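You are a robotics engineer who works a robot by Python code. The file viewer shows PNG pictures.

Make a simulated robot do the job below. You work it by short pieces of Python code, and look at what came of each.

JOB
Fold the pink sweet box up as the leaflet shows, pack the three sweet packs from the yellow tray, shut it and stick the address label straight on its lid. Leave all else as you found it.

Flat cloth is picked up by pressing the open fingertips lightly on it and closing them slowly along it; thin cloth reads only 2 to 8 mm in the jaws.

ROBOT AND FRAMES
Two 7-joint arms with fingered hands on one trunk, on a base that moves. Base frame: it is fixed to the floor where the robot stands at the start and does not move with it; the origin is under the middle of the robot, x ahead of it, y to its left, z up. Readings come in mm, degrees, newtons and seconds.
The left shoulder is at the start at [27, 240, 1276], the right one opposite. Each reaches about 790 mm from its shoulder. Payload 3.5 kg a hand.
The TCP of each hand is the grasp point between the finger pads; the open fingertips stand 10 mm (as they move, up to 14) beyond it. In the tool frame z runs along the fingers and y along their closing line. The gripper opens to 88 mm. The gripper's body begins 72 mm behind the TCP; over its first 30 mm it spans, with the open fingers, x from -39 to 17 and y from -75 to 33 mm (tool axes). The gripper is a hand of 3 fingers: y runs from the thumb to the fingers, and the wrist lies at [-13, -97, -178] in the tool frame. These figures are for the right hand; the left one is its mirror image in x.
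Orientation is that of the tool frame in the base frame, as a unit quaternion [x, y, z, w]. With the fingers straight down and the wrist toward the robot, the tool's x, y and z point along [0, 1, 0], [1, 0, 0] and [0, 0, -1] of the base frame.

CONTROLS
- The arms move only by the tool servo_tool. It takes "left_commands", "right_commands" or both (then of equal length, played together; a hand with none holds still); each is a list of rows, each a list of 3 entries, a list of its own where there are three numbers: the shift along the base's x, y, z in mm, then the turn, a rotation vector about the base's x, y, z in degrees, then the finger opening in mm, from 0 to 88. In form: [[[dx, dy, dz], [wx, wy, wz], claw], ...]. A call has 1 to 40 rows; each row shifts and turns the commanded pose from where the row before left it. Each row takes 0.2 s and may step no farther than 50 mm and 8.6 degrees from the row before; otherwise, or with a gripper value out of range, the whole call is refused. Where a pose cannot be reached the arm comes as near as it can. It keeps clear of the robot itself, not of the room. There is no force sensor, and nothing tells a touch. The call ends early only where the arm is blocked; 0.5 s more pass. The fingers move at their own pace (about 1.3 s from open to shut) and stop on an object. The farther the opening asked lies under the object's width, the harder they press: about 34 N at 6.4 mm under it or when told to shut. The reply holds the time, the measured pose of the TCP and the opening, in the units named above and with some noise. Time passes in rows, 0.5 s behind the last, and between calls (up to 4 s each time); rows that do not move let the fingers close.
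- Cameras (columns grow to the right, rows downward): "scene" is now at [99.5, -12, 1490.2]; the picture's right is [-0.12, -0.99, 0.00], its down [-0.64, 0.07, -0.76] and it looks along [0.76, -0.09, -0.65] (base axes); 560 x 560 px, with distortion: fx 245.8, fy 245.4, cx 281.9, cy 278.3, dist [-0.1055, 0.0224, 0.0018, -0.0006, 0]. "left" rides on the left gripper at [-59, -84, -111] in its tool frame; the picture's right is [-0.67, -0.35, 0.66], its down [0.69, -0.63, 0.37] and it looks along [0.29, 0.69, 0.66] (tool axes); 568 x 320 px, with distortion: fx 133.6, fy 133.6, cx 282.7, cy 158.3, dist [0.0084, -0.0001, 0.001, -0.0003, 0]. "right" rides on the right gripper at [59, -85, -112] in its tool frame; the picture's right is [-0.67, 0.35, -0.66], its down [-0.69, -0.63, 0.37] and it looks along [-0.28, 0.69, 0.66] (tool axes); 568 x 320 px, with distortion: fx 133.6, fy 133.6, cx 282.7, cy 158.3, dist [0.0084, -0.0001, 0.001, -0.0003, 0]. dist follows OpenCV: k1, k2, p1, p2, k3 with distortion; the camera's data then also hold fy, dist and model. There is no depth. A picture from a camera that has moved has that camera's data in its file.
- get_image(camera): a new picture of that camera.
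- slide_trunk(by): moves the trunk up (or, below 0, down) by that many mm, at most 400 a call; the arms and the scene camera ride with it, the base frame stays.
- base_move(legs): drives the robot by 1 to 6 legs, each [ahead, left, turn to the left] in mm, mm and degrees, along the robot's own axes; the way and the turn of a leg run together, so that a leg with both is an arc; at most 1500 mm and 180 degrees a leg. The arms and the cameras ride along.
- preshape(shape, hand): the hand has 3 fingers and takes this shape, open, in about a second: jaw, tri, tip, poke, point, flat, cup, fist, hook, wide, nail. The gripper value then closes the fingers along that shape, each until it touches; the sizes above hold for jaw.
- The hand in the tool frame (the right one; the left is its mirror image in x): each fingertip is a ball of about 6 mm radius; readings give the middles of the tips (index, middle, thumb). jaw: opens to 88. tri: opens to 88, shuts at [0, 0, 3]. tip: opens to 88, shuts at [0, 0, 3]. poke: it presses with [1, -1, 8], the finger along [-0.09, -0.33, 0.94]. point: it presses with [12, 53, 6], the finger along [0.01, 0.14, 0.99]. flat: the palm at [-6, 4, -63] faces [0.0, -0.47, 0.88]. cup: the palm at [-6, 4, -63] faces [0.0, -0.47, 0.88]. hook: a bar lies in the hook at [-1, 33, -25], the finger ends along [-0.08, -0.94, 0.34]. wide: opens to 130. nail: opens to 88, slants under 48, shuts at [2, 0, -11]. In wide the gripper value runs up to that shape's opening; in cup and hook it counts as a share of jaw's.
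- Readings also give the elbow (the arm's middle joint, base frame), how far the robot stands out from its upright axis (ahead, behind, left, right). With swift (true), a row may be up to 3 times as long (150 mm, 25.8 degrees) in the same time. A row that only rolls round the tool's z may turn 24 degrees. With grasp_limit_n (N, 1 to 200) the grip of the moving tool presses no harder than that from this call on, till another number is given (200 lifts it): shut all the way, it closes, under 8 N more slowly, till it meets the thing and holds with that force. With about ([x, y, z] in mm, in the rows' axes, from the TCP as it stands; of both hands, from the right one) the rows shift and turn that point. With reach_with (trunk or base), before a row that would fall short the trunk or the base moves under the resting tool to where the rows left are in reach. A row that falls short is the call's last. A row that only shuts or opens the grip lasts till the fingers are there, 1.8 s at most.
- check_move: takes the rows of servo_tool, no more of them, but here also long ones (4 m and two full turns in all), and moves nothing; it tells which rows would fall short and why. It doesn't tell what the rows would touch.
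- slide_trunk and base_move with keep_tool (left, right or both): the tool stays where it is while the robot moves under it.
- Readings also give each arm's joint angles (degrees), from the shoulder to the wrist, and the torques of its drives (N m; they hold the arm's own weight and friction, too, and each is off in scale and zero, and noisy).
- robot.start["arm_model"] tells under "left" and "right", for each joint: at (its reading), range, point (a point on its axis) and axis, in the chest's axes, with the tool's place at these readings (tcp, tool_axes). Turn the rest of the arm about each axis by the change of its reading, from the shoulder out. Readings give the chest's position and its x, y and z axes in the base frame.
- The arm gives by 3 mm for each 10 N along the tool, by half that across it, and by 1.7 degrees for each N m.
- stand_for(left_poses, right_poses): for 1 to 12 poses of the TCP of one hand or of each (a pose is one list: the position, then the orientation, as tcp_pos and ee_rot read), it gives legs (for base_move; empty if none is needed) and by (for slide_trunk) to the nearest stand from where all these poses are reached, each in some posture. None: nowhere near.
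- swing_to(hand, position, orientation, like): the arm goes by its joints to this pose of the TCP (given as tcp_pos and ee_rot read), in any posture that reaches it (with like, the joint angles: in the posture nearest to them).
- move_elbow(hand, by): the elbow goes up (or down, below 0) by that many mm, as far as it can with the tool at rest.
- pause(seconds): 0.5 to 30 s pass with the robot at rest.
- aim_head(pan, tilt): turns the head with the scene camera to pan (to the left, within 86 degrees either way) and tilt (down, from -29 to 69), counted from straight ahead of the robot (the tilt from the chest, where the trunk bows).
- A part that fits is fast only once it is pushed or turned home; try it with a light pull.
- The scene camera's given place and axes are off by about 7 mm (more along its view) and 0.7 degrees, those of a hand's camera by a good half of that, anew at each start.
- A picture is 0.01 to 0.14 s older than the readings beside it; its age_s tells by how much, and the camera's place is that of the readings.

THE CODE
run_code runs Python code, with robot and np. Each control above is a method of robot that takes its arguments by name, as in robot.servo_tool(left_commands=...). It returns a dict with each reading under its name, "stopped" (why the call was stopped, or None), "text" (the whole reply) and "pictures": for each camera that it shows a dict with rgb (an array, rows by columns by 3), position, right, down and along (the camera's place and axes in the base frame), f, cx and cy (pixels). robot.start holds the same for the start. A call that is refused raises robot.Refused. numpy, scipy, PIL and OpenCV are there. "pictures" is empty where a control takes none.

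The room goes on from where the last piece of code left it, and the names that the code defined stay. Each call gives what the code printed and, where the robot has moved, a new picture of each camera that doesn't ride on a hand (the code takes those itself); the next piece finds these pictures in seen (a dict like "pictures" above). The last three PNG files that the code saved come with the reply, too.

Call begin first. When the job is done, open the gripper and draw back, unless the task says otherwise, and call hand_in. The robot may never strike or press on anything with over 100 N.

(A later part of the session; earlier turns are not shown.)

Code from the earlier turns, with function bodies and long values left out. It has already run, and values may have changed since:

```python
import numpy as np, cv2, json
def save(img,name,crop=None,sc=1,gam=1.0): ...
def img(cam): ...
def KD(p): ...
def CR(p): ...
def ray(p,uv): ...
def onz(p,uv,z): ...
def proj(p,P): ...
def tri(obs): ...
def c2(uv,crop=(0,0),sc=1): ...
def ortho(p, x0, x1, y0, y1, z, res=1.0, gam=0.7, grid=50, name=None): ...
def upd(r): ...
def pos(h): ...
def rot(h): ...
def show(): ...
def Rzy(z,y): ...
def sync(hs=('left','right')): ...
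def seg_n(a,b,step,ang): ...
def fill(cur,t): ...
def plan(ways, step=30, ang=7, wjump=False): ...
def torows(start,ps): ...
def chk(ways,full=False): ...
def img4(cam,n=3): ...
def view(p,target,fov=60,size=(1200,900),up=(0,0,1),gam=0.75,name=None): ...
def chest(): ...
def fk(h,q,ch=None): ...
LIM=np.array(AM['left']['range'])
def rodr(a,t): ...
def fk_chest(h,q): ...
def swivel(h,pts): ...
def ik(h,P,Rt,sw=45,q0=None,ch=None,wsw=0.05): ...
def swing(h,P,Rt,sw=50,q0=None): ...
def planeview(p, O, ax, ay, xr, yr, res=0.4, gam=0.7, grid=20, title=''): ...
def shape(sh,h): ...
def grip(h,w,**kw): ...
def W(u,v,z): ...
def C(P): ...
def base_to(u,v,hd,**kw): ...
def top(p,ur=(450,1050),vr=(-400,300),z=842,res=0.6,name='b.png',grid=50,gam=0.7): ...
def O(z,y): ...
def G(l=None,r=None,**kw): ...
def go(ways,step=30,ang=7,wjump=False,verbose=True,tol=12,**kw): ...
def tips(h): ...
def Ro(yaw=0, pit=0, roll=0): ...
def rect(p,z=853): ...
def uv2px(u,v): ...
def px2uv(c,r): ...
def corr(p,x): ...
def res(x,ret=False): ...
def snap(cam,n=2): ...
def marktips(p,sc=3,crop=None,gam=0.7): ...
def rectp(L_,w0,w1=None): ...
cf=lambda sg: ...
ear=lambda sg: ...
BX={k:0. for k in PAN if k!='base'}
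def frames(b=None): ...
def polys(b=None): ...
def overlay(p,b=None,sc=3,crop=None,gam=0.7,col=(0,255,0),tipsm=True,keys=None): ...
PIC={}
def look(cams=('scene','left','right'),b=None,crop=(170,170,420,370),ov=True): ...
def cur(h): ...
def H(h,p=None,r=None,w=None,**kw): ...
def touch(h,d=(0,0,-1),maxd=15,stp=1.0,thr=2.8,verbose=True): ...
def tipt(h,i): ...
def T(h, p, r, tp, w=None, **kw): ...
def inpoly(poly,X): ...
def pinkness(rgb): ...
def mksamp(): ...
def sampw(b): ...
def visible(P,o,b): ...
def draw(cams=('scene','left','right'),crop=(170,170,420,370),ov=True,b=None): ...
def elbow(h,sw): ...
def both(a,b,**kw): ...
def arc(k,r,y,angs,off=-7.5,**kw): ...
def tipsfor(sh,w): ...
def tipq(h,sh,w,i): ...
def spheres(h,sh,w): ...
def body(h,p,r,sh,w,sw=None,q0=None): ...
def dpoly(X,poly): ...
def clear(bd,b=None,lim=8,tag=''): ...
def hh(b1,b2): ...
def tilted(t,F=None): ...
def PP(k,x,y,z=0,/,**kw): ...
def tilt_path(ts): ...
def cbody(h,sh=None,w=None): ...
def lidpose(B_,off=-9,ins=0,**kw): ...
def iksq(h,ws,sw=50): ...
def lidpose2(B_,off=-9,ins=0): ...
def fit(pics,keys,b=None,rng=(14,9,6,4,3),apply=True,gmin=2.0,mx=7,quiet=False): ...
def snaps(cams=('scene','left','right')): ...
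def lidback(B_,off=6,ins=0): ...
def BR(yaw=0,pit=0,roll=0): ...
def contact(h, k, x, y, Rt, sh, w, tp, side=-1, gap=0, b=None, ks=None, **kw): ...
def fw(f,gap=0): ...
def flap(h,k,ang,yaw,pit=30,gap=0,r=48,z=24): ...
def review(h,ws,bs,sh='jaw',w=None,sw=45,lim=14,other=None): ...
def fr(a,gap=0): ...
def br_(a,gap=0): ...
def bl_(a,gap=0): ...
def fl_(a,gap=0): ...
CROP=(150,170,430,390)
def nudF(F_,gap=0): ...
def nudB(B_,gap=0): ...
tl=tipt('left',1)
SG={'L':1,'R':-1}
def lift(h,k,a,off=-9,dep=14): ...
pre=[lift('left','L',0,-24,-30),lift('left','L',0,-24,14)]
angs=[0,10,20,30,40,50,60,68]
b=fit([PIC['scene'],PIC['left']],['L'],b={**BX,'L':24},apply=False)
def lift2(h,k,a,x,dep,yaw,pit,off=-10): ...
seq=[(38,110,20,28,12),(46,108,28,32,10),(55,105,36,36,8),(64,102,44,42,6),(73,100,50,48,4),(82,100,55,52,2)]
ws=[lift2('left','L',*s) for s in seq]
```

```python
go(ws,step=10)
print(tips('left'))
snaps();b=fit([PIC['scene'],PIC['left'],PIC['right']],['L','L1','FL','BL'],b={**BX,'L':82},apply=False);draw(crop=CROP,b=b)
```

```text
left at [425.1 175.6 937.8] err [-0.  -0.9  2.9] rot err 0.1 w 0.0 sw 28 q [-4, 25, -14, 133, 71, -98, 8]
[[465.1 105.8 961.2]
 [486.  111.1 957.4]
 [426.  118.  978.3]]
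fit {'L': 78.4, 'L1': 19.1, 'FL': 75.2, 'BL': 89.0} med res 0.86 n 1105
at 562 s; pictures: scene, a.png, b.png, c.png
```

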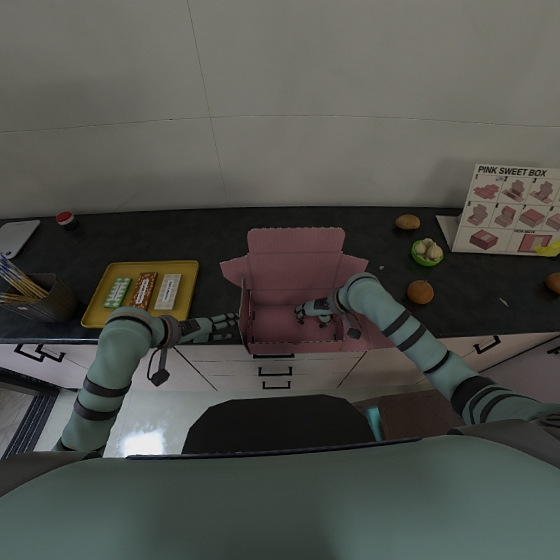

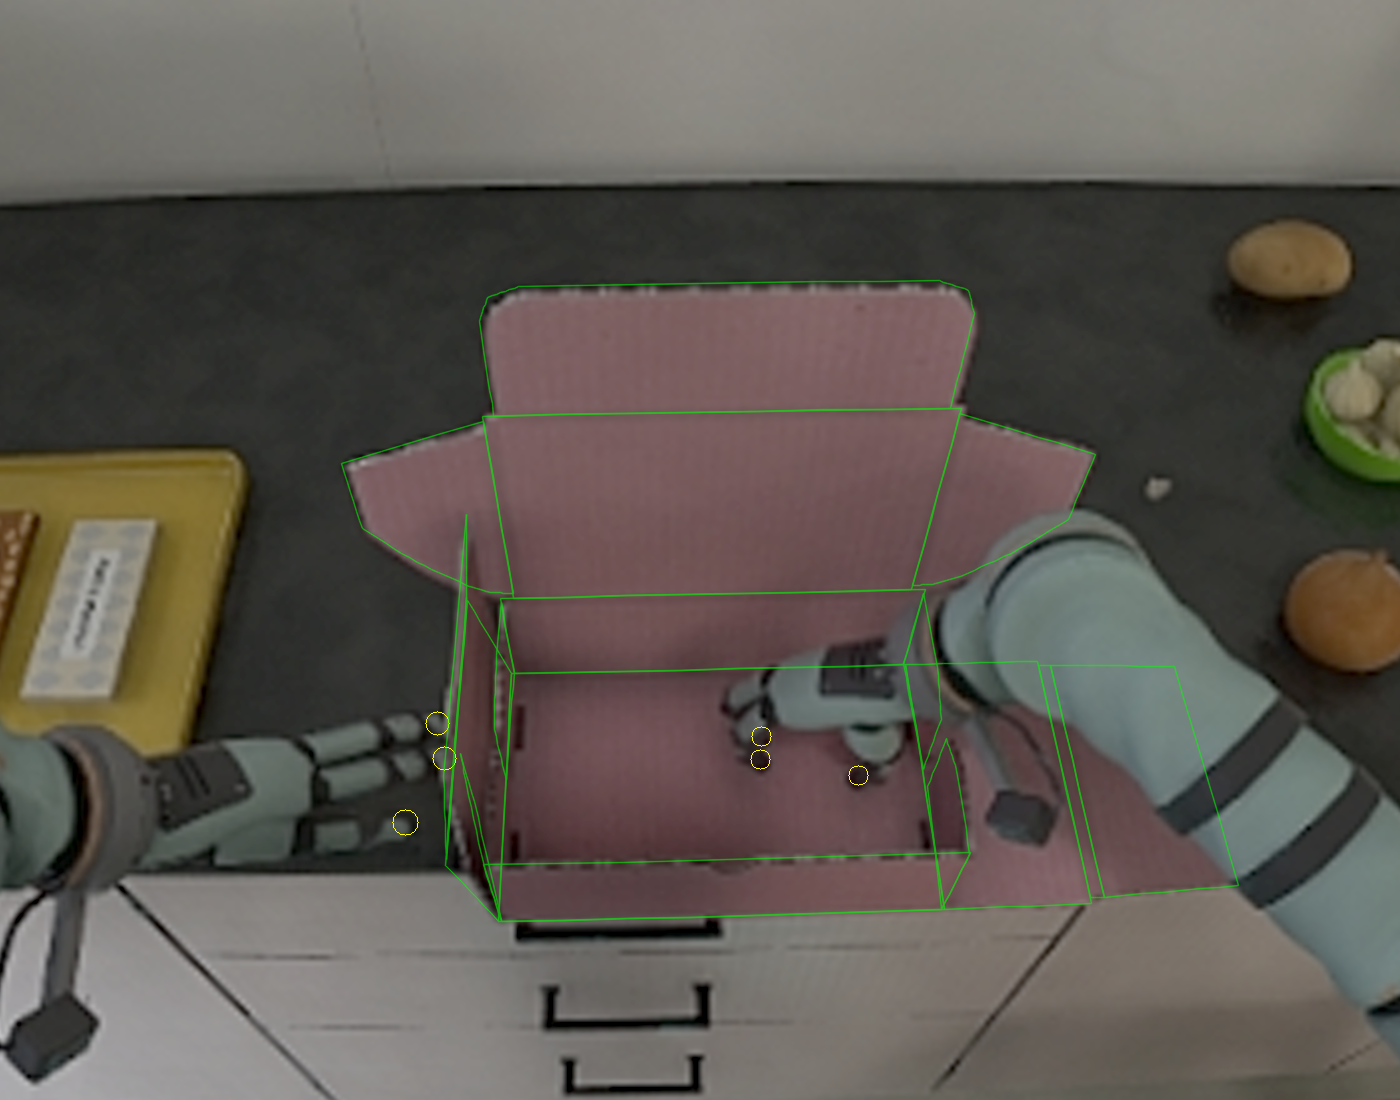

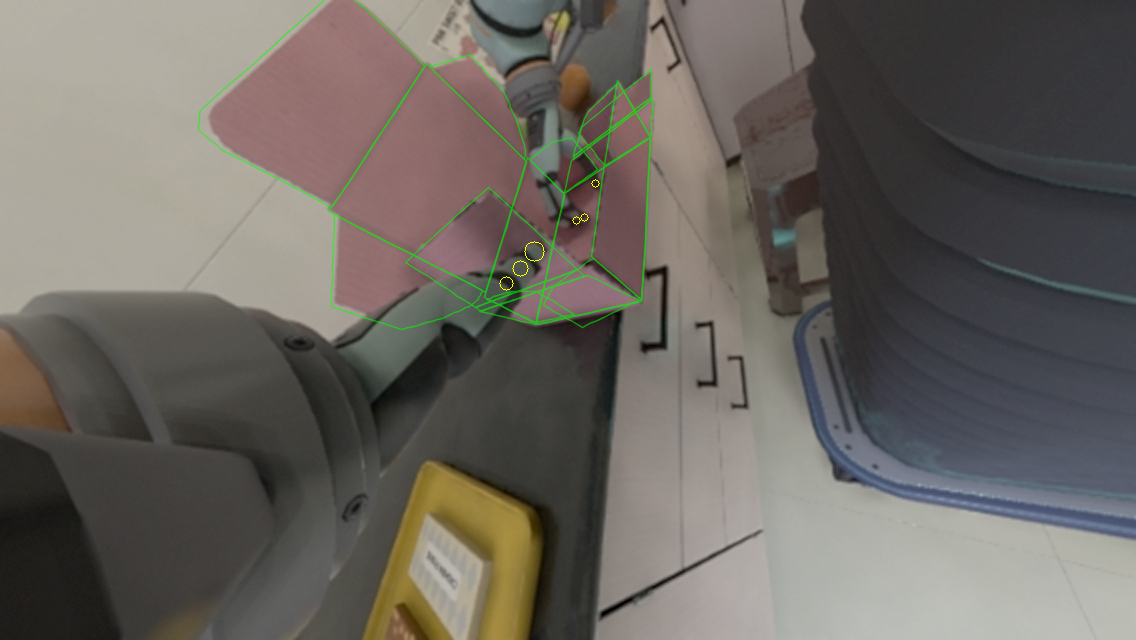

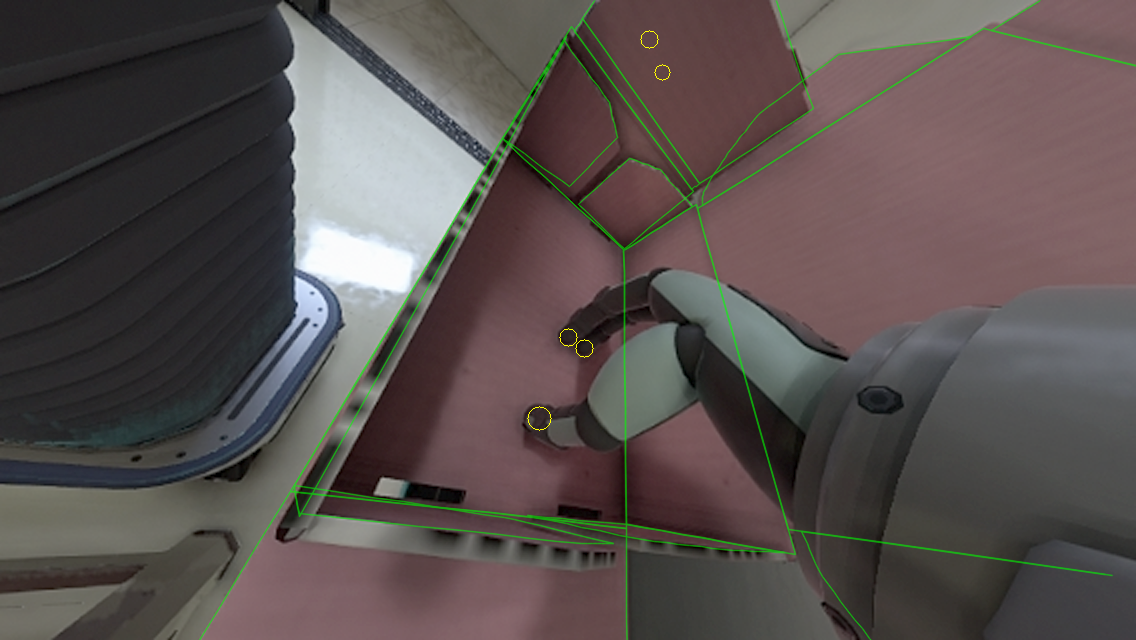

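```python
p=cur('left')
go([H('left',p+[0,25,-3]),H('left',p+[0,65,-8]),H('left',p+[10,120,5],BR(-70,10))],step=12)
snaps();b=fit([PIC['scene'],PIC['left'],PIC['right']],['L','L1'],b={**BX,'L':48,'L1':2},apply=False);draw(crop=CROP,b=b)
```

```text
left at [436.  295.8 942.1] err [ 0.8 -0.7  2.2] rot err 0.2 w 81.0 sw 48 q [-6, 40, 4, 116, 111, -95, -30]
fit {'L': 39.4, 'L1': 21.3} med res 0.83 n 1135
at 565 s; pictures: scene, a.png, b.png, c.png
```

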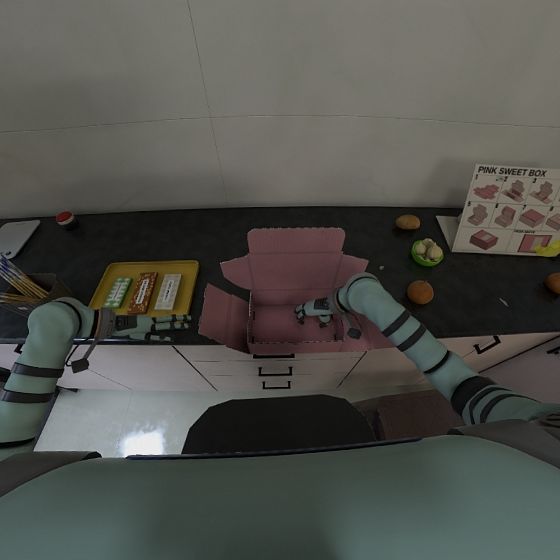

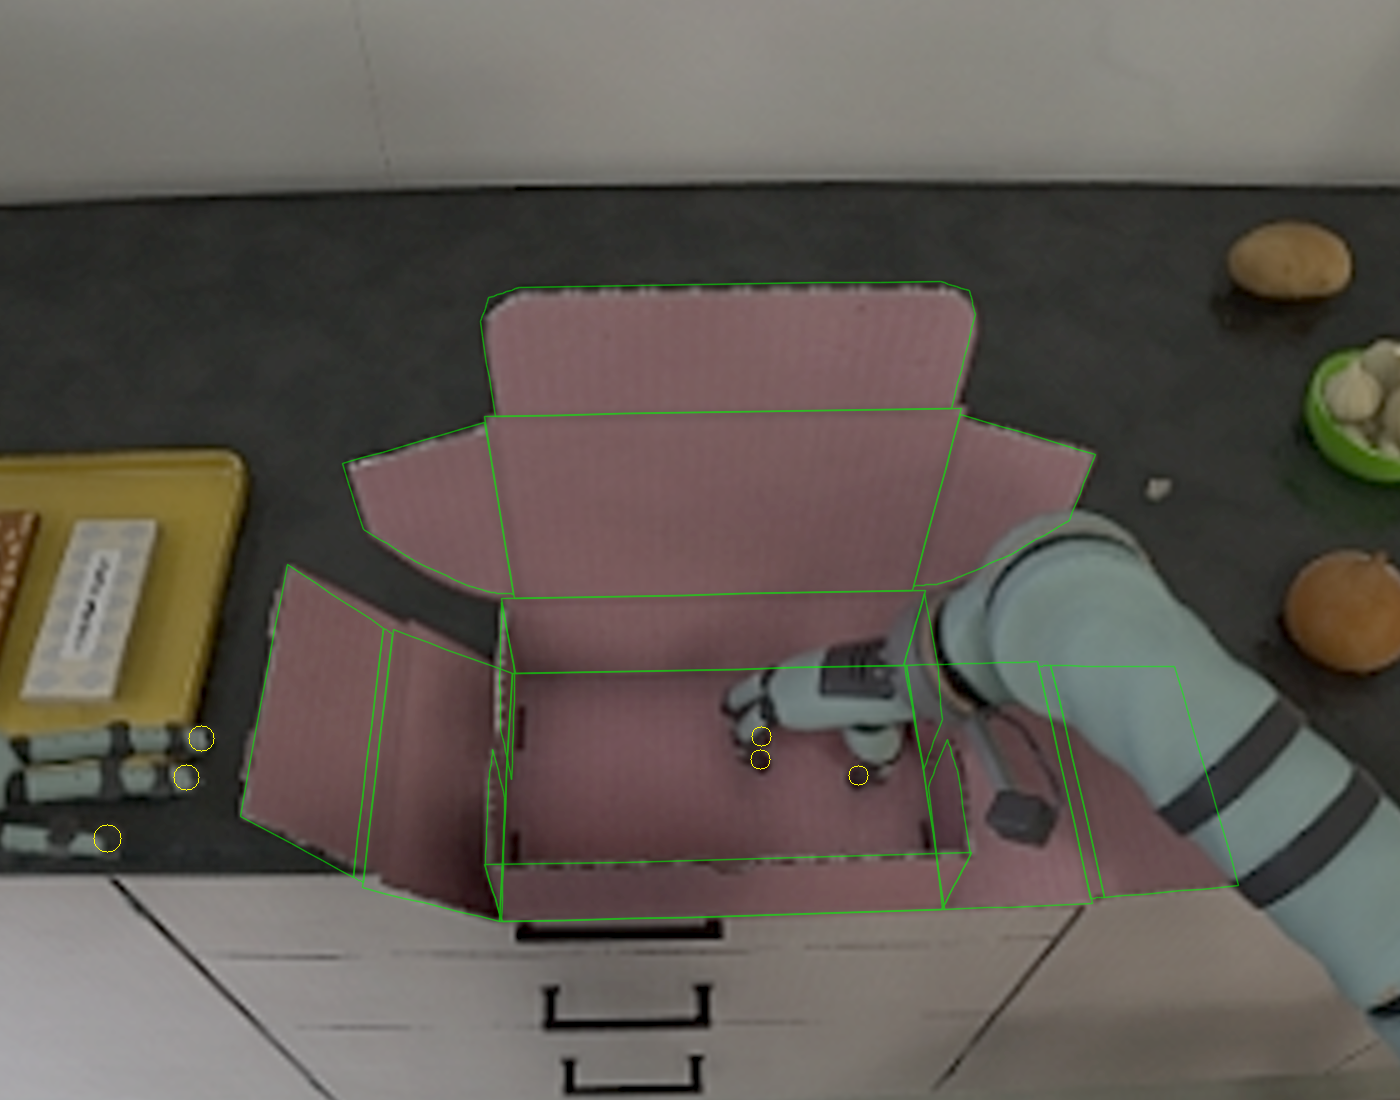

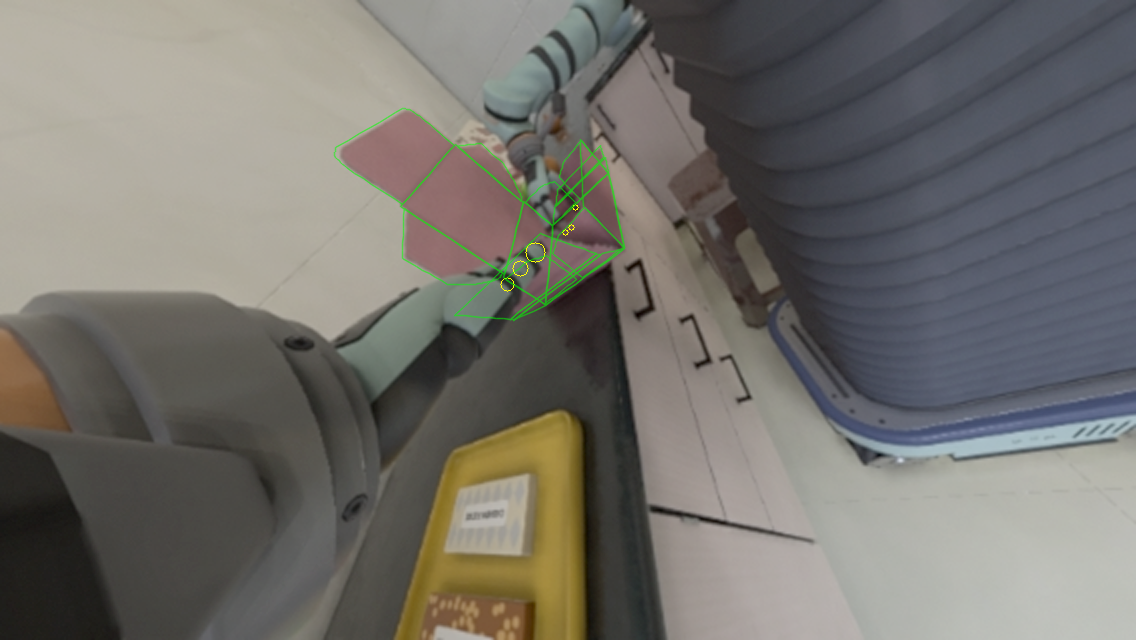

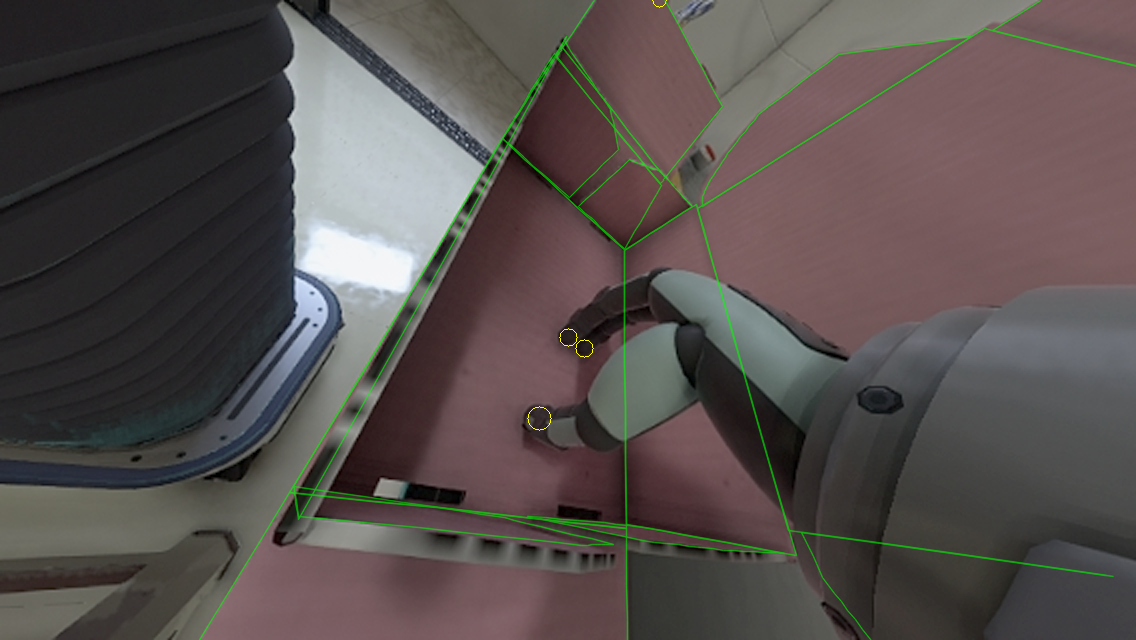

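```python
b=fit([PIC['scene'],PIC['right']],['L'],b={**BX,'L':50,'L1':0},apply=True)
def BP(a,b_,z): return PP('base',a,b_,z)
def rollpose(h,k,La,phi,x=43,tz=42,tgap=9,pit=None,w=None,off=7.5,a0=0,yaw=90):
    sg=SG[k];ang={k:La,k+'1':phi/2,k+'2':phi/2}
    f=PP(k+'2',x,-sg*a0,-off,**ang)
    if pit is None:
        t=PP(k,tz,-sg*a0,-tgap,**{k:La});d=f-t
        pit=np.degrees(np.arctan2(d[2],np.hypot(d[0],d[1])));w=np.linalg.norm(d)-12
    Rt=BR(-yaw*sg,pit)
    return T(h,f,Rt,tipq(h,'jaw',w,(0,1)),float(w)),ang,pit,w
seq=[rollpose('left','L',BX['L'],0,pit=50,w=76,off=30),rollpose('left','L',BX['L'],0,pit=50,w=76,off=9)]
seq+=[rollpose('left','L',La,ph,pit=p_,w=76) for La,ph,p_ in[(60,0,52),(70,3,54),(80,6,55),(89,12,55),(90,25,55),(90,40,55),(90,55,53)]]
seq+=[rollpose('left','L',90,ph) for ph in(70,85,100,115,130,145,160,170,180)]
for s in seq: print(s[1],'pit %.0f w %.0f'%s[2:],C(s[0]['left'][0]))
review('left',[s[0] for s in seq],[s[1] for s in seq],sw=45,other=cbody('right'))
```

```text
fit {'L': 49.9} med res 0.71 n 806
{'L': 49.86609583892289, 'L1': 0.0, 'L2': 0.0} pit 50 w 76 [499.3 227.5 901.8]
{'L': 49.86609583892289, 'L1': 0.0, 'L2': 0.0} pit 50 w 76 [499.  211.5 915.3]
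{'L': 60, 'L1': 0.0, 'L2': 0.0} pit 52 w 76 [498.7 191.1 929.5]
{'L': 70, 'L1': 1.5, 'L2': 1.5} pit 54 w 76 [498.4 167.7 940.5]
{'L': 80, 'L1': 3.0, 'L2': 3.0} pit 55 w 76 [498.  143.  947.3]
{'L': 89, 'L1': 6.0, 'L2': 6.0} pit 55 w 76 [497.6 117.7 949.8]
{'L': 90, 'L1': 12.5, 'L2': 12.5} pit 55 w 76 [497.5 104.8 948.2]
{'L': 90, 'L1': 20.0, 'L2': 20.0} pit 55 w 76 [497.3  93.3 943.5]
{'L': 90, 'L1': 27.5, 'L2': 27.5} pit 53 w 76 [497.2  84.6 937.2]
{'L': 90, 'L1': 35.0, 'L2': 35.0} pit 52 w 71 [497.   75.9 930. ]
{'L': 90, 'L1': 42.5, 'L2': 42.5} pit 44 w 66 [497.   73.1 924.7]
{'L': 90, 'L1': 50.0, 'L2': 50.0} pit 36 w 60 [497.   71.7 918.9]
{'L': 90, 'L1': 57.5, 'L2': 57.5} pit 28 w 53 [497.   71.8 913.1]
{'L': 90, 'L1': 65.0, 'L2': 65.0} pit 20 w 45 [497.   73.4 907.6]
{'L': 90, 'L1': 72.5, 'L2': 72.5} pit 11 w 36 [497.   76.3 902.7]
{'L': 90, 'L1': 80.0, 'L2': 80.0} pit 2 w 26 [497.1  80.3 898.8]
{'L': 90, 'L1': 85.0, 'L2': 85.0} pit -5 w 19 [497.1  83.4 896.9]
{'L': 90, 'L1': 90.0, 'L2': 90.0} pit -12 w 13 [497.2  86.7 895.5]
{'L': 50, 'L1': 0, 'L2': 0} e0 q[16, 31, -11, 64, 157, -111, -68] midtip-mid 226 tray500_285:-9 | thumbtip-table:11
{'L': 50, 'L1': 0, 'L2': 0} e0 q[15, 31, -12, 70, 155, -106, -67] midtip-mid 212 tray500_285:11 | mid-L2:-6 midtip-L2:-3 idxtip-L2:0 idx-L2:1
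{'L': 60, 'L1': 0, 'L2': 0} e0 q[15, 31, -14, 74, 155, -101, -67] midtip-idx 198 tray500_285:36 | mid-L2:-2 midtip-L2:-2 idxtip-L2:-1 idx-L2:4
{'L': 70, 'L1': 2, 'L2': 2} e0 q[15, 31, -17, 77, 155, -97, -69] midtip-idx 180 tray500_360:41 | midtip-L2:-2 idxtip-L2:-1 mid-L2:4 idx-L2:9
{'L': 80, 'L1': 3, 'L2': 3} e0 q[15, 31, -20, 79, 154, -91, -71] midtip-idx 160 tray500_360:45 | midtip-L2:-2 idxtip-L2:-1 mid-L2:9 idx-L2:13
{'L': 89, 'L1': 6, 'L2': 6} e0 q[16, 30, -24, 81, 152, -86, -72] midtip-palm 138 tray500_285:50 | midtip-L2:-2 idxtip-L2:-1 mid-L2:14
{'L': 90, 'L1': 12, 'L2': 12} e0 q[17, 30, -26, 82, 152, -83, -74] midtip-palm 125 tray500_285:46 | midtip-L2:-2 idxtip-L2:-1
{'L': 90, 'L1': 20, 'L2': 20} e0 q[17, 29, -27, 81, 151, -81, -75] midtip-palm 113 tray500_285:40 | midtip-L2:-2 idxtip-L2:-1
{'L': 90, 'L1': 28, 'L2': 28} e0 q[18, 29, -29, 81, 148, -79, -75] midtip-palm 101 tray500_285:40 | midtip-L2:-2 idxtip-L2:-1 thumbtip-FL:10 thumbtip-L:10
{'L': 90, 'L1': 35, 'L2': 35} e0 q[18, 28, -30, 81, 147, -77, -76] midtip-idx 90 tray500_285:37 | midtip-L2:-2 idxtip-L2:-1 thumbtip-L:1 thumbtip-FL:1 thumbtip-BL:7 thumb-FL:13 thumb-L:13
{'L': 90, 'L1': 42, 'L2': 42} e0 q[19, 29, -31, 86, 136, -73, -69] midtip-idx 81 tray500_285:60 | midtip-L2:-2 idxtip-L2:-1 thumbtip-L:1 thumbtip-FL:1 thumbtip-BL:7 thumb-FL:12 thumb-L:12
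{'L': 90, 'L1': 50, 'L2': 50} e0 q[20, 30, -31, 90, 125, -71, -61] midtip-idx 75 tray500_285:82 | midtip-L2:-2 idxtip-L2:-1 thumbtip-L:0 thumbtip-FL:1 thumbtip-BL:6 thumb-FL:11 thumb-L:11
{'L': 90, 'L1': 58, 'L2': 58} e0 q[21, 30, -33, 93, 115, -72, -51] midtip-idx 73 tray500_285:103 | midtip-L2:-2 idxtip-L2:-1 thumbtip-L:0 thumbtip-FL:1 thumbtip-BL:6 thumb-FL:10 thumb-L:10
{'L': 90, 'L1': 65, 'L2': 65} e0 q[23, 30, -34, 96, 105, -75, -41] mid-idx 71 tray500_285:119 | midtip-L2:-2 idxtip-L2:-1 thumbtip-L:0 thumbtip-FL:0 thumbtip-BL:6 thumb-FL:9 thumb-L:9
{'L': 90, 'L1': 72, 'L2': 72} e0 q[25, 29, -36, 98, 98, -79, -32] mid-idx 70 tray500_285:135 | midtip-L2:-2 idxtip-L2:-1 thumbtip-L:0 thumbtip-FL:0 thumbtip-BL:6 thumb-FL:8 thumb-L:9 idx-L2:14
{'L': 90, 'L1': 80, 'L2': 80} e0 q[28, 28, -38, 99, 92, -86, -22] mid-idx 70 tray500_285:137 | midtip-L2:-2 idxtip-L2:-1 thumbtip-L:0 thumbtip-FL:0 thumbtip-BL:6 thumb-FL:7 thumb-L:7 thumb-L1:12
{'L': 90, 'L1': 85, 'L2': 85} e0 q[30, 27, -40, 100, 88, -92, -15] mid-idx 71 tray500_285:138 | midtip-L2:-2 idxtip-L2:-1 thumbtip-L:-0 thumbtip-FL:0 thumb-FL:5 thumb-L:5 thumbtip-BL:6 thumb-L1:8
{'L': 90, 'L1': 90, 'L2': 90} e0 q[32, 25, -42, 99, 86, -100, -7] mid-idx 71 tray500_285:138 | midtip-L2:-2 idxtip-L2:-1 thumbtip-L:-0 thumbtip-FL:0 thumb-L:2 thumb-FL:3 thumb-L1:4 midtip-BL:6
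at 565 s; pictures: none, as the robot has not moved
```

```python
print(LIM)
def rollseq(h,k,L0):
    seq=[rollpose(h,k,L0,0,x=60,pit=36,w=76,off=32),rollpose(h,k,L0,0,x=60,pit=38,w=76,off=10)]
    seq+=[rollpose(h,k,La,ph,x=x,pit=p_,w=76) for La,ph,x,p_ in[(60,0,56,41),(70,3,52,45),(80,6,47,49),(89,12,43,53),(90,25,41,55),(90,40,41,56),(90,55,41,56)]]
    seq+=[rollpose(h,k,90,ph,x=41,tz=38,tgap=8) for ph in(70,85,100,115,130,145,160,170,180)]
    return seq
seq=rollseq('left','L',BX['L'])
for s in seq: print(s[1],'pit %.0f w %.0f'%s[2:],C(s[0]['left'][0]))
review('left',[s[0] for s in seq],[s[1] for s in seq],sw=50,other=cbody('right'))
up=H('left',C(seq[0][0]['left'][0])+[0,35,25],seq[0][0]['left'][1])
chk([up]+[s[0] for s in seq])
```

```text
[[ -66.  170.]
 [ -23.  147.]
 [-147.  147.]
 [   2.  144.]
 [-164.  164.]
 [-164.  164.]
 [-172.  172.]]
{'L': 49.86609583892289, 'L1': 0.0, 'L2': 0.0} pit 36 w 76 [499.6 246.8 921.8]
{'L': 49.86609583892289, 'L1': 0.0, 'L2': 0.0} pit 38 w 76 [499.3 229.2 934.7]
{'L': 60, 'L1': 0.0, 'L2': 0.0} pit 41 w 76 [498.9 203.4 947. ]
{'L': 70, 'L1': 1.5, 'L2': 1.5} pit 45 w 76 [498.5 175.3 953.9]
{'L': 80, 'L1': 3.0, 'L2': 3.0} pit 49 w 76 [498.1 146.7 954.4]
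{'L': 89, 'L1': 6.0, 'L2': 6.0} pit 53 w 76 [497.7 118.8 950.8]
{'L': 90, 'L1': 12.5, 'L2': 12.5} pit 55 w 76 [497.5 105.6 946.4]
{'L': 90, 'L1': 20.0, 'L2': 20.0} pit 56 w 76 [497.3  94.  941.5]
{'L': 90, 'L1': 27.5, 'L2': 27.5} pit 56 w 76 [497.2  84.4 934.6]
{'L': 90, 'L1': 35.0, 'L2': 35.0} pit 55 w 72 [497.   76.4 927.5]
{'L': 90, 'L1': 42.5, 'L2': 42.5} pit 48 w 67 [497.   73.7 922.5]
{'L': 90, 'L1': 50.0, 'L2': 50.0} pit 40 w 61 [497.   72.3 917. ]
{'L': 90, 'L1': 57.5, 'L2': 57.5} pit 33 w 53 [497.   72.4 911.4]
{'L': 90, 'L1': 65.0, 'L2': 65.0} pit 25 w 44 [497.   73.9 906.1]
{'L': 90, 'L1': 72.5, 'L2': 72.5} pit 18 w 35 [497.   76.7 901.4]
{'L': 90, 'L1': 80.0, 'L2': 80.0} pit 11 w 25 [497.1  80.6 897.7]
{'L': 90, 'L1': 85.0, 'L2': 85.0} pit 6 w 18 [497.1  83.6 895.9]
{'L': 90, 'L1': 90.0, 'L2': 90.0} pit 2 w 11 [497.2  86.9 894.6]
{'L': 50, 'L1': 0, 'L2': 0} e0 q[14, 38, -12, 79, 145, -102, -61] midtip-mid 240 tray500_285:8 | mid-L2:12
{'L': 50, 'L1': 0, 'L2': 0} e0 q[14, 38, -13, 82, 145, -99, -60] midtip-mid 227 tray500_285:23 | midtip-L2:-5 mid-L2:-2 idxtip-L2:-1 idx-L2:-0
{'L': 60, 'L1': 0, 'L2': 0} e0 q[14, 38, -16, 85, 146, -94, -61] midtip-idx 207 tray500_285:43 | midtip-L2:-5 mid-L2:-4 idxtip-L2:-1 idx-L2:0
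{'L': 70, 'L1': 2, 'L2': 2} e0 q[15, 37, -19, 86, 148, -89, -64] midtip-idx 186 tray500_285:64 | midtip-L2:-2 idxtip-L2:-1 mid-L2:0 idx-L2:6
{'L': 80, 'L1': 3, 'L2': 3} e0 q[16, 35, -23, 85, 150, -85, -68] midtip-idx 162 tray500_360:72 | midtip-L2:-2 idxtip-L2:-1 mid-L2:7 idx-L2:11
{'L': 89, 'L1': 6, 'L2': 6} e0 q[17, 34, -27, 83, 153, -81, -74] midtip-palm 138 tray500_285:58 | midtip-L2:-2 idxtip-L2:-1 mid-L2:13
{'L': 90, 'L1': 12, 'L2': 12} e0 q[18, 32, -30, 81, 155, -80, -77] midtip-palm 125 tray500_285:44 | midtip-L2:-2 idxtip-L2:-1
{'L': 90, 'L1': 20, 'L2': 20} e0 q[19, 31, -32, 80, 156, -79, -80] midtip-palm 114 tray500_285:35 | midtip-L2:-2 idxtip-L2:-1
{'L': 90, 'L1': 28, 'L2': 28} e0 q[19, 30, -33, 79, 156, -78, -82] midtip-palm 102 tray500_285:27 | midtip-L2:-2 idxtip-L2:-1 thumbtip-FL:8 thumbtip-L:8 thumbtip-BL:13
{'L': 90, 'L1': 35, 'L2': 35} e0 q[20, 30, -35, 78, 155, -76, -83] midtip-idx 92 tray500_285:24 | midtip-L2:-2 idxtip-L2:-1 thumbtip-L:-0 thumbtip-FL:-0 thumbtip-BL:6 thumb-FL:12 thumb-L:13
{'L': 90, 'L1': 42, 'L2': 42} e0 q[20, 31, -35, 83, 144, -71, -77] midtip-idx 83 tray500_285:45 | midtip-L2:-2 idxtip-L2:-1 thumbtip-L:-0 thumbtip-FL:-0 thumbtip-BL:6 thumb-FL:11 thumb-L:12
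{'L': 90, 'L1': 50, 'L2': 50} e0 q[21, 32, -35, 87, 134, -68, -69] midtip-idx 77 tray500_285:66 | midtip-L2:-2 idxtip-L2:-1 thumbtip-L:-1 thumbtip-FL:-0 thumbtip-BL:6 thumb-FL:11 thumb-L:11
{'L': 90, 'L1': 58, 'L2': 58} e0 q[22, 33, -36, 90, 123, -67, -61] midtip-idx 74 tray500_285:85 | midtip-L2:-2 idxtip-L2:-1 thumbtip-L:-1 thumbtip-FL:-0 thumbtip-BL:6 thumb-FL:10 thumb-L:11 idx-L2:14
{'L': 90, 'L1': 65, 'L2': 65} e0 q[23, 33, -37, 93, 114, -68, -51] midtip-idx 75 tray500_285:102 | midtip-L2:-2 idxtip-L2:-1 thumbtip-L:-1 thumbtip-FL:-0 thumbtip-BL:6 thumb-FL:10 thumb-L:10 idx-L2:13
{'L': 90, 'L1': 72, 'L2': 72} e0 q[25, 33, -38, 96, 106, -71, -42] mid-idx 74 tray500_285:115 | midtip-L2:-2 idxtip-L2:-1 thumbtip-L:-1 thumbtip-FL:-0 thumbtip-BL:6 thumb-FL:10 thumb-L:10 idx-L2:12
{'L': 90, 'L1': 80, 'L2': 80} e0 q[27, 32, -40, 97, 99, -75, -34] mid-idx 76 tray500_285:128 | midtip-L2:-2 idxtip-L2:-1 thumbtip-L:-1 thumbtip-FL:-0 thumbtip-BL:5 thumb-FL:9 thumb-L:9 idx-L2:11
{'L': 90, 'L1': 85, 'L2': 85} e0 q[28, 32, -41, 98, 95, -78, -28] mid-idx 77 tray500_285:134 | midtip-L2:-2 idxtip-L2:-1 thumbtip-L:-1 thumbtip-FL:-1 thumbtip-BL:5 thumb-FL:8 thumb-L:8 idx-L2:10
{'L': 90, 'L1': 90, 'L2': 90} e0 q[29, 32, -42, 99, 93, -82, -23] mid-idx 80 tray500_285:135 | idxtip-L2:-2 midtip-L2:-1 thumbtip-L:-1 thumbtip-FL:-1 thumbtip-BL:5 midtip-BL:6 thumb-FL:6 thumb-L:7
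every row is in reach
left fingertips at the last pose, as now bent (base frame): [[481.0, -65.0, 920.0], [498.0, -77.0, 915.0], [462.0, -29.0, 937.0]]
at 565 s; pictures: scene
```

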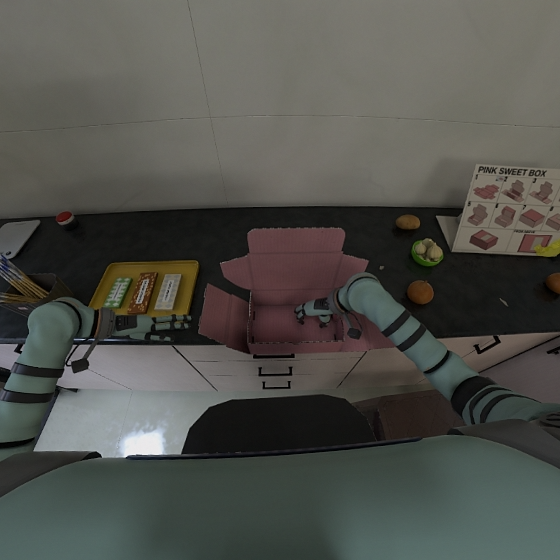

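```python
shape('jaw','left')
go(H('left',C(seq[0][0]['left'][0])+[0,35,25],seq[0][0]['left'][1],76))
go([s[0] for s in seq[:2]],step=12)
go([s[0] for s in seq[2:9]],step=10,ang=4)
print(tips('left'))
snaps();b=fit([PIC['scene'],PIC['left'],PIC['right']],['L','L1','L2'],b={**BX,**seq[8][1]},apply=False);draw(crop=CROP,b=b)
```

```text
left at [500.  280.8 948. ] err [ 0.4 -1.   1.2] rot err 0.4 w 76.1 sw 46 q [14, 38, -3, 80, 149, -113, -52]
left at [498.  227.6 936.6] err [-1.3 -1.5  1.9] rot err 0.3 w 76.2 sw 38 q [13, 31, -4, 83, 142, -109, -52]
left at [496.5  84.4 935.7] err [-0.7 -0.   1.1] rot err 0.6 w 75.6 sw 18 q [12, 12, -7, 79, 138, -101, -61]
[[491.5  57.8 970.9]
 [504.6  57.2 971.1]
 [496.9 106.7 896. ]]
fit {'L': 88.8, 'L1': 58.1, 'L2': -7.5} med res 0.65 n 843
at 574 s; pictures: scene, a.png, b.png, c.png
```

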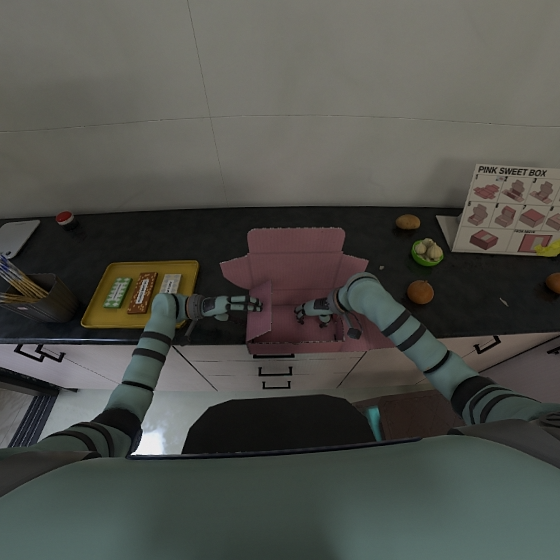

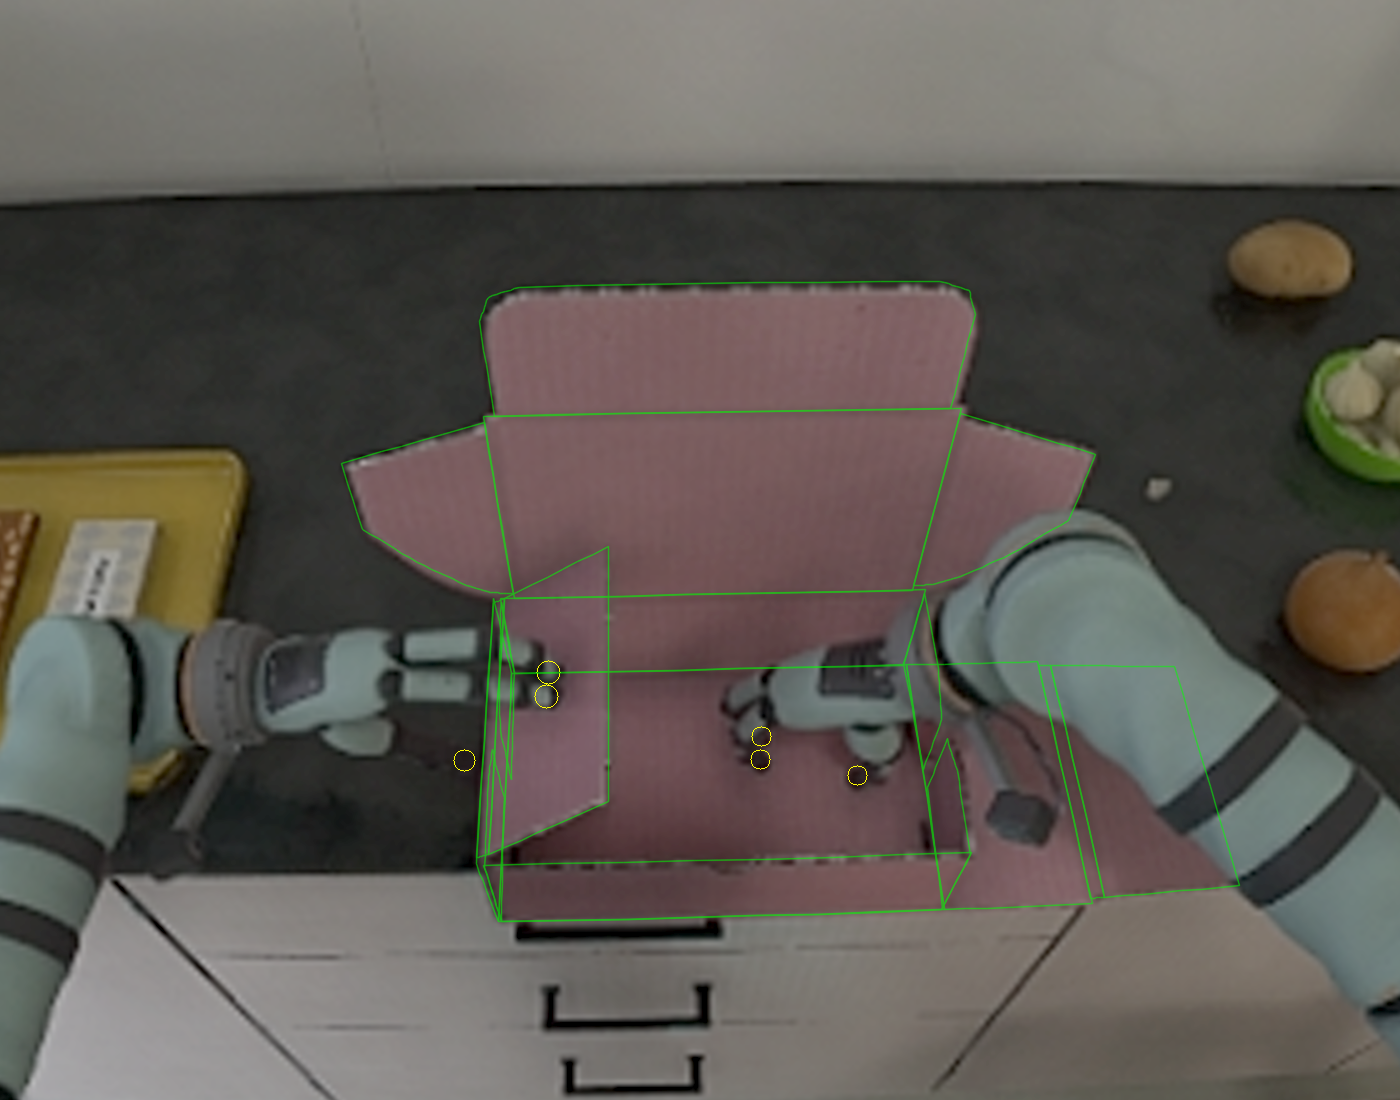

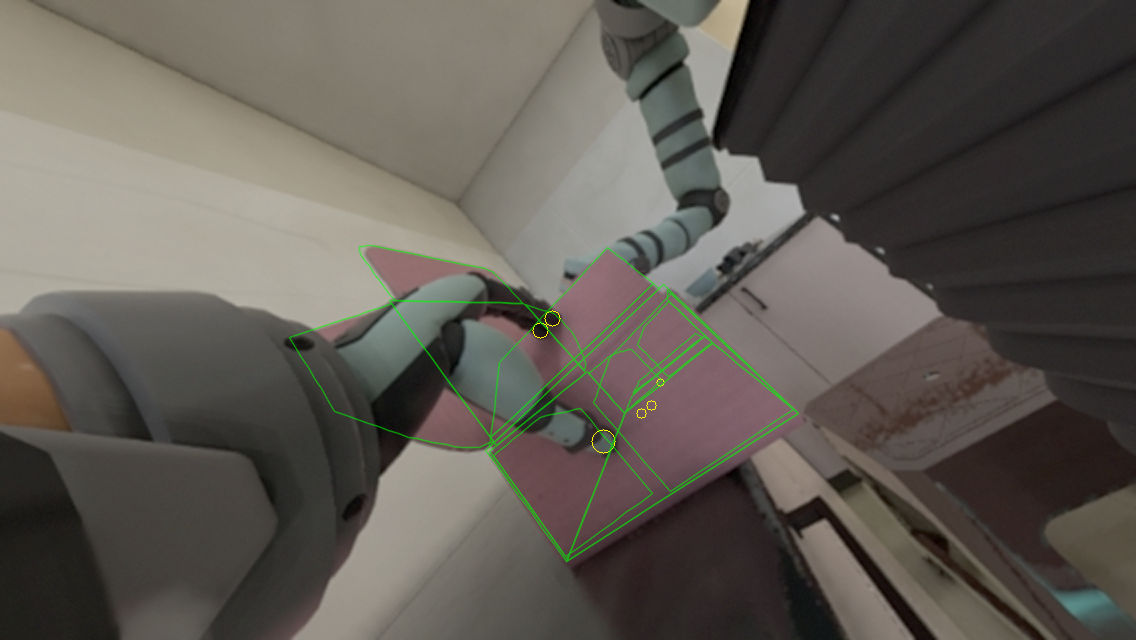

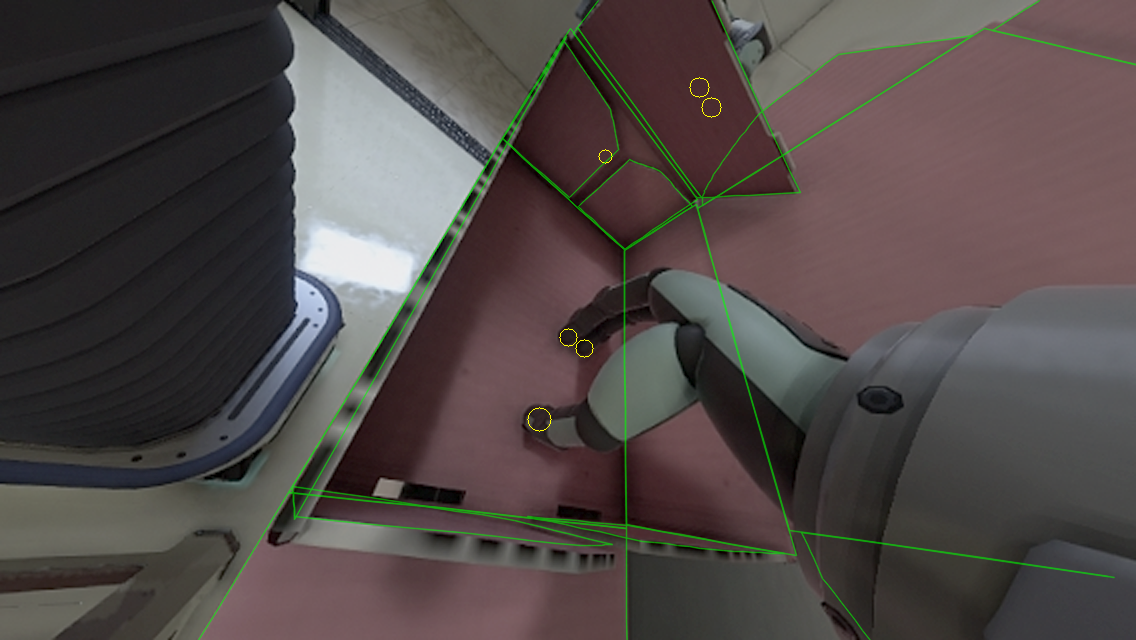

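```python
elbow('left',40)
go([s[0] for s in seq[9:13]],step=10,ang=4)
print(tips('left'))
snaps();b=fit([PIC['scene'],PIC['left'],PIC['right']],['L','L1','L2','F','B'],b={**BX,**seq[12][1]},apply=False);draw(crop=CROP,b=b)
```

```text
left swivel now 37 [-1. -1.  1.]
left at [496.5  71.9 913.8] err [-0.5 -0.6  2.4] rot err 0.5 w 60.1 sw 45 q [20, 30, -32, 91, 121, -72, -58]
[[490.8  39.6 930.2]
 [505.6  39.5 931.6]
 [496.9  99.3 893.1]]
fit {'L': 91.9, 'L1': 81.6, 'L2': 22.5, 'F': 91.5, 'B': 89.0} med res 0.86 n 889
at 577 s; pictures: scene, a.png, b.png, c.png
```

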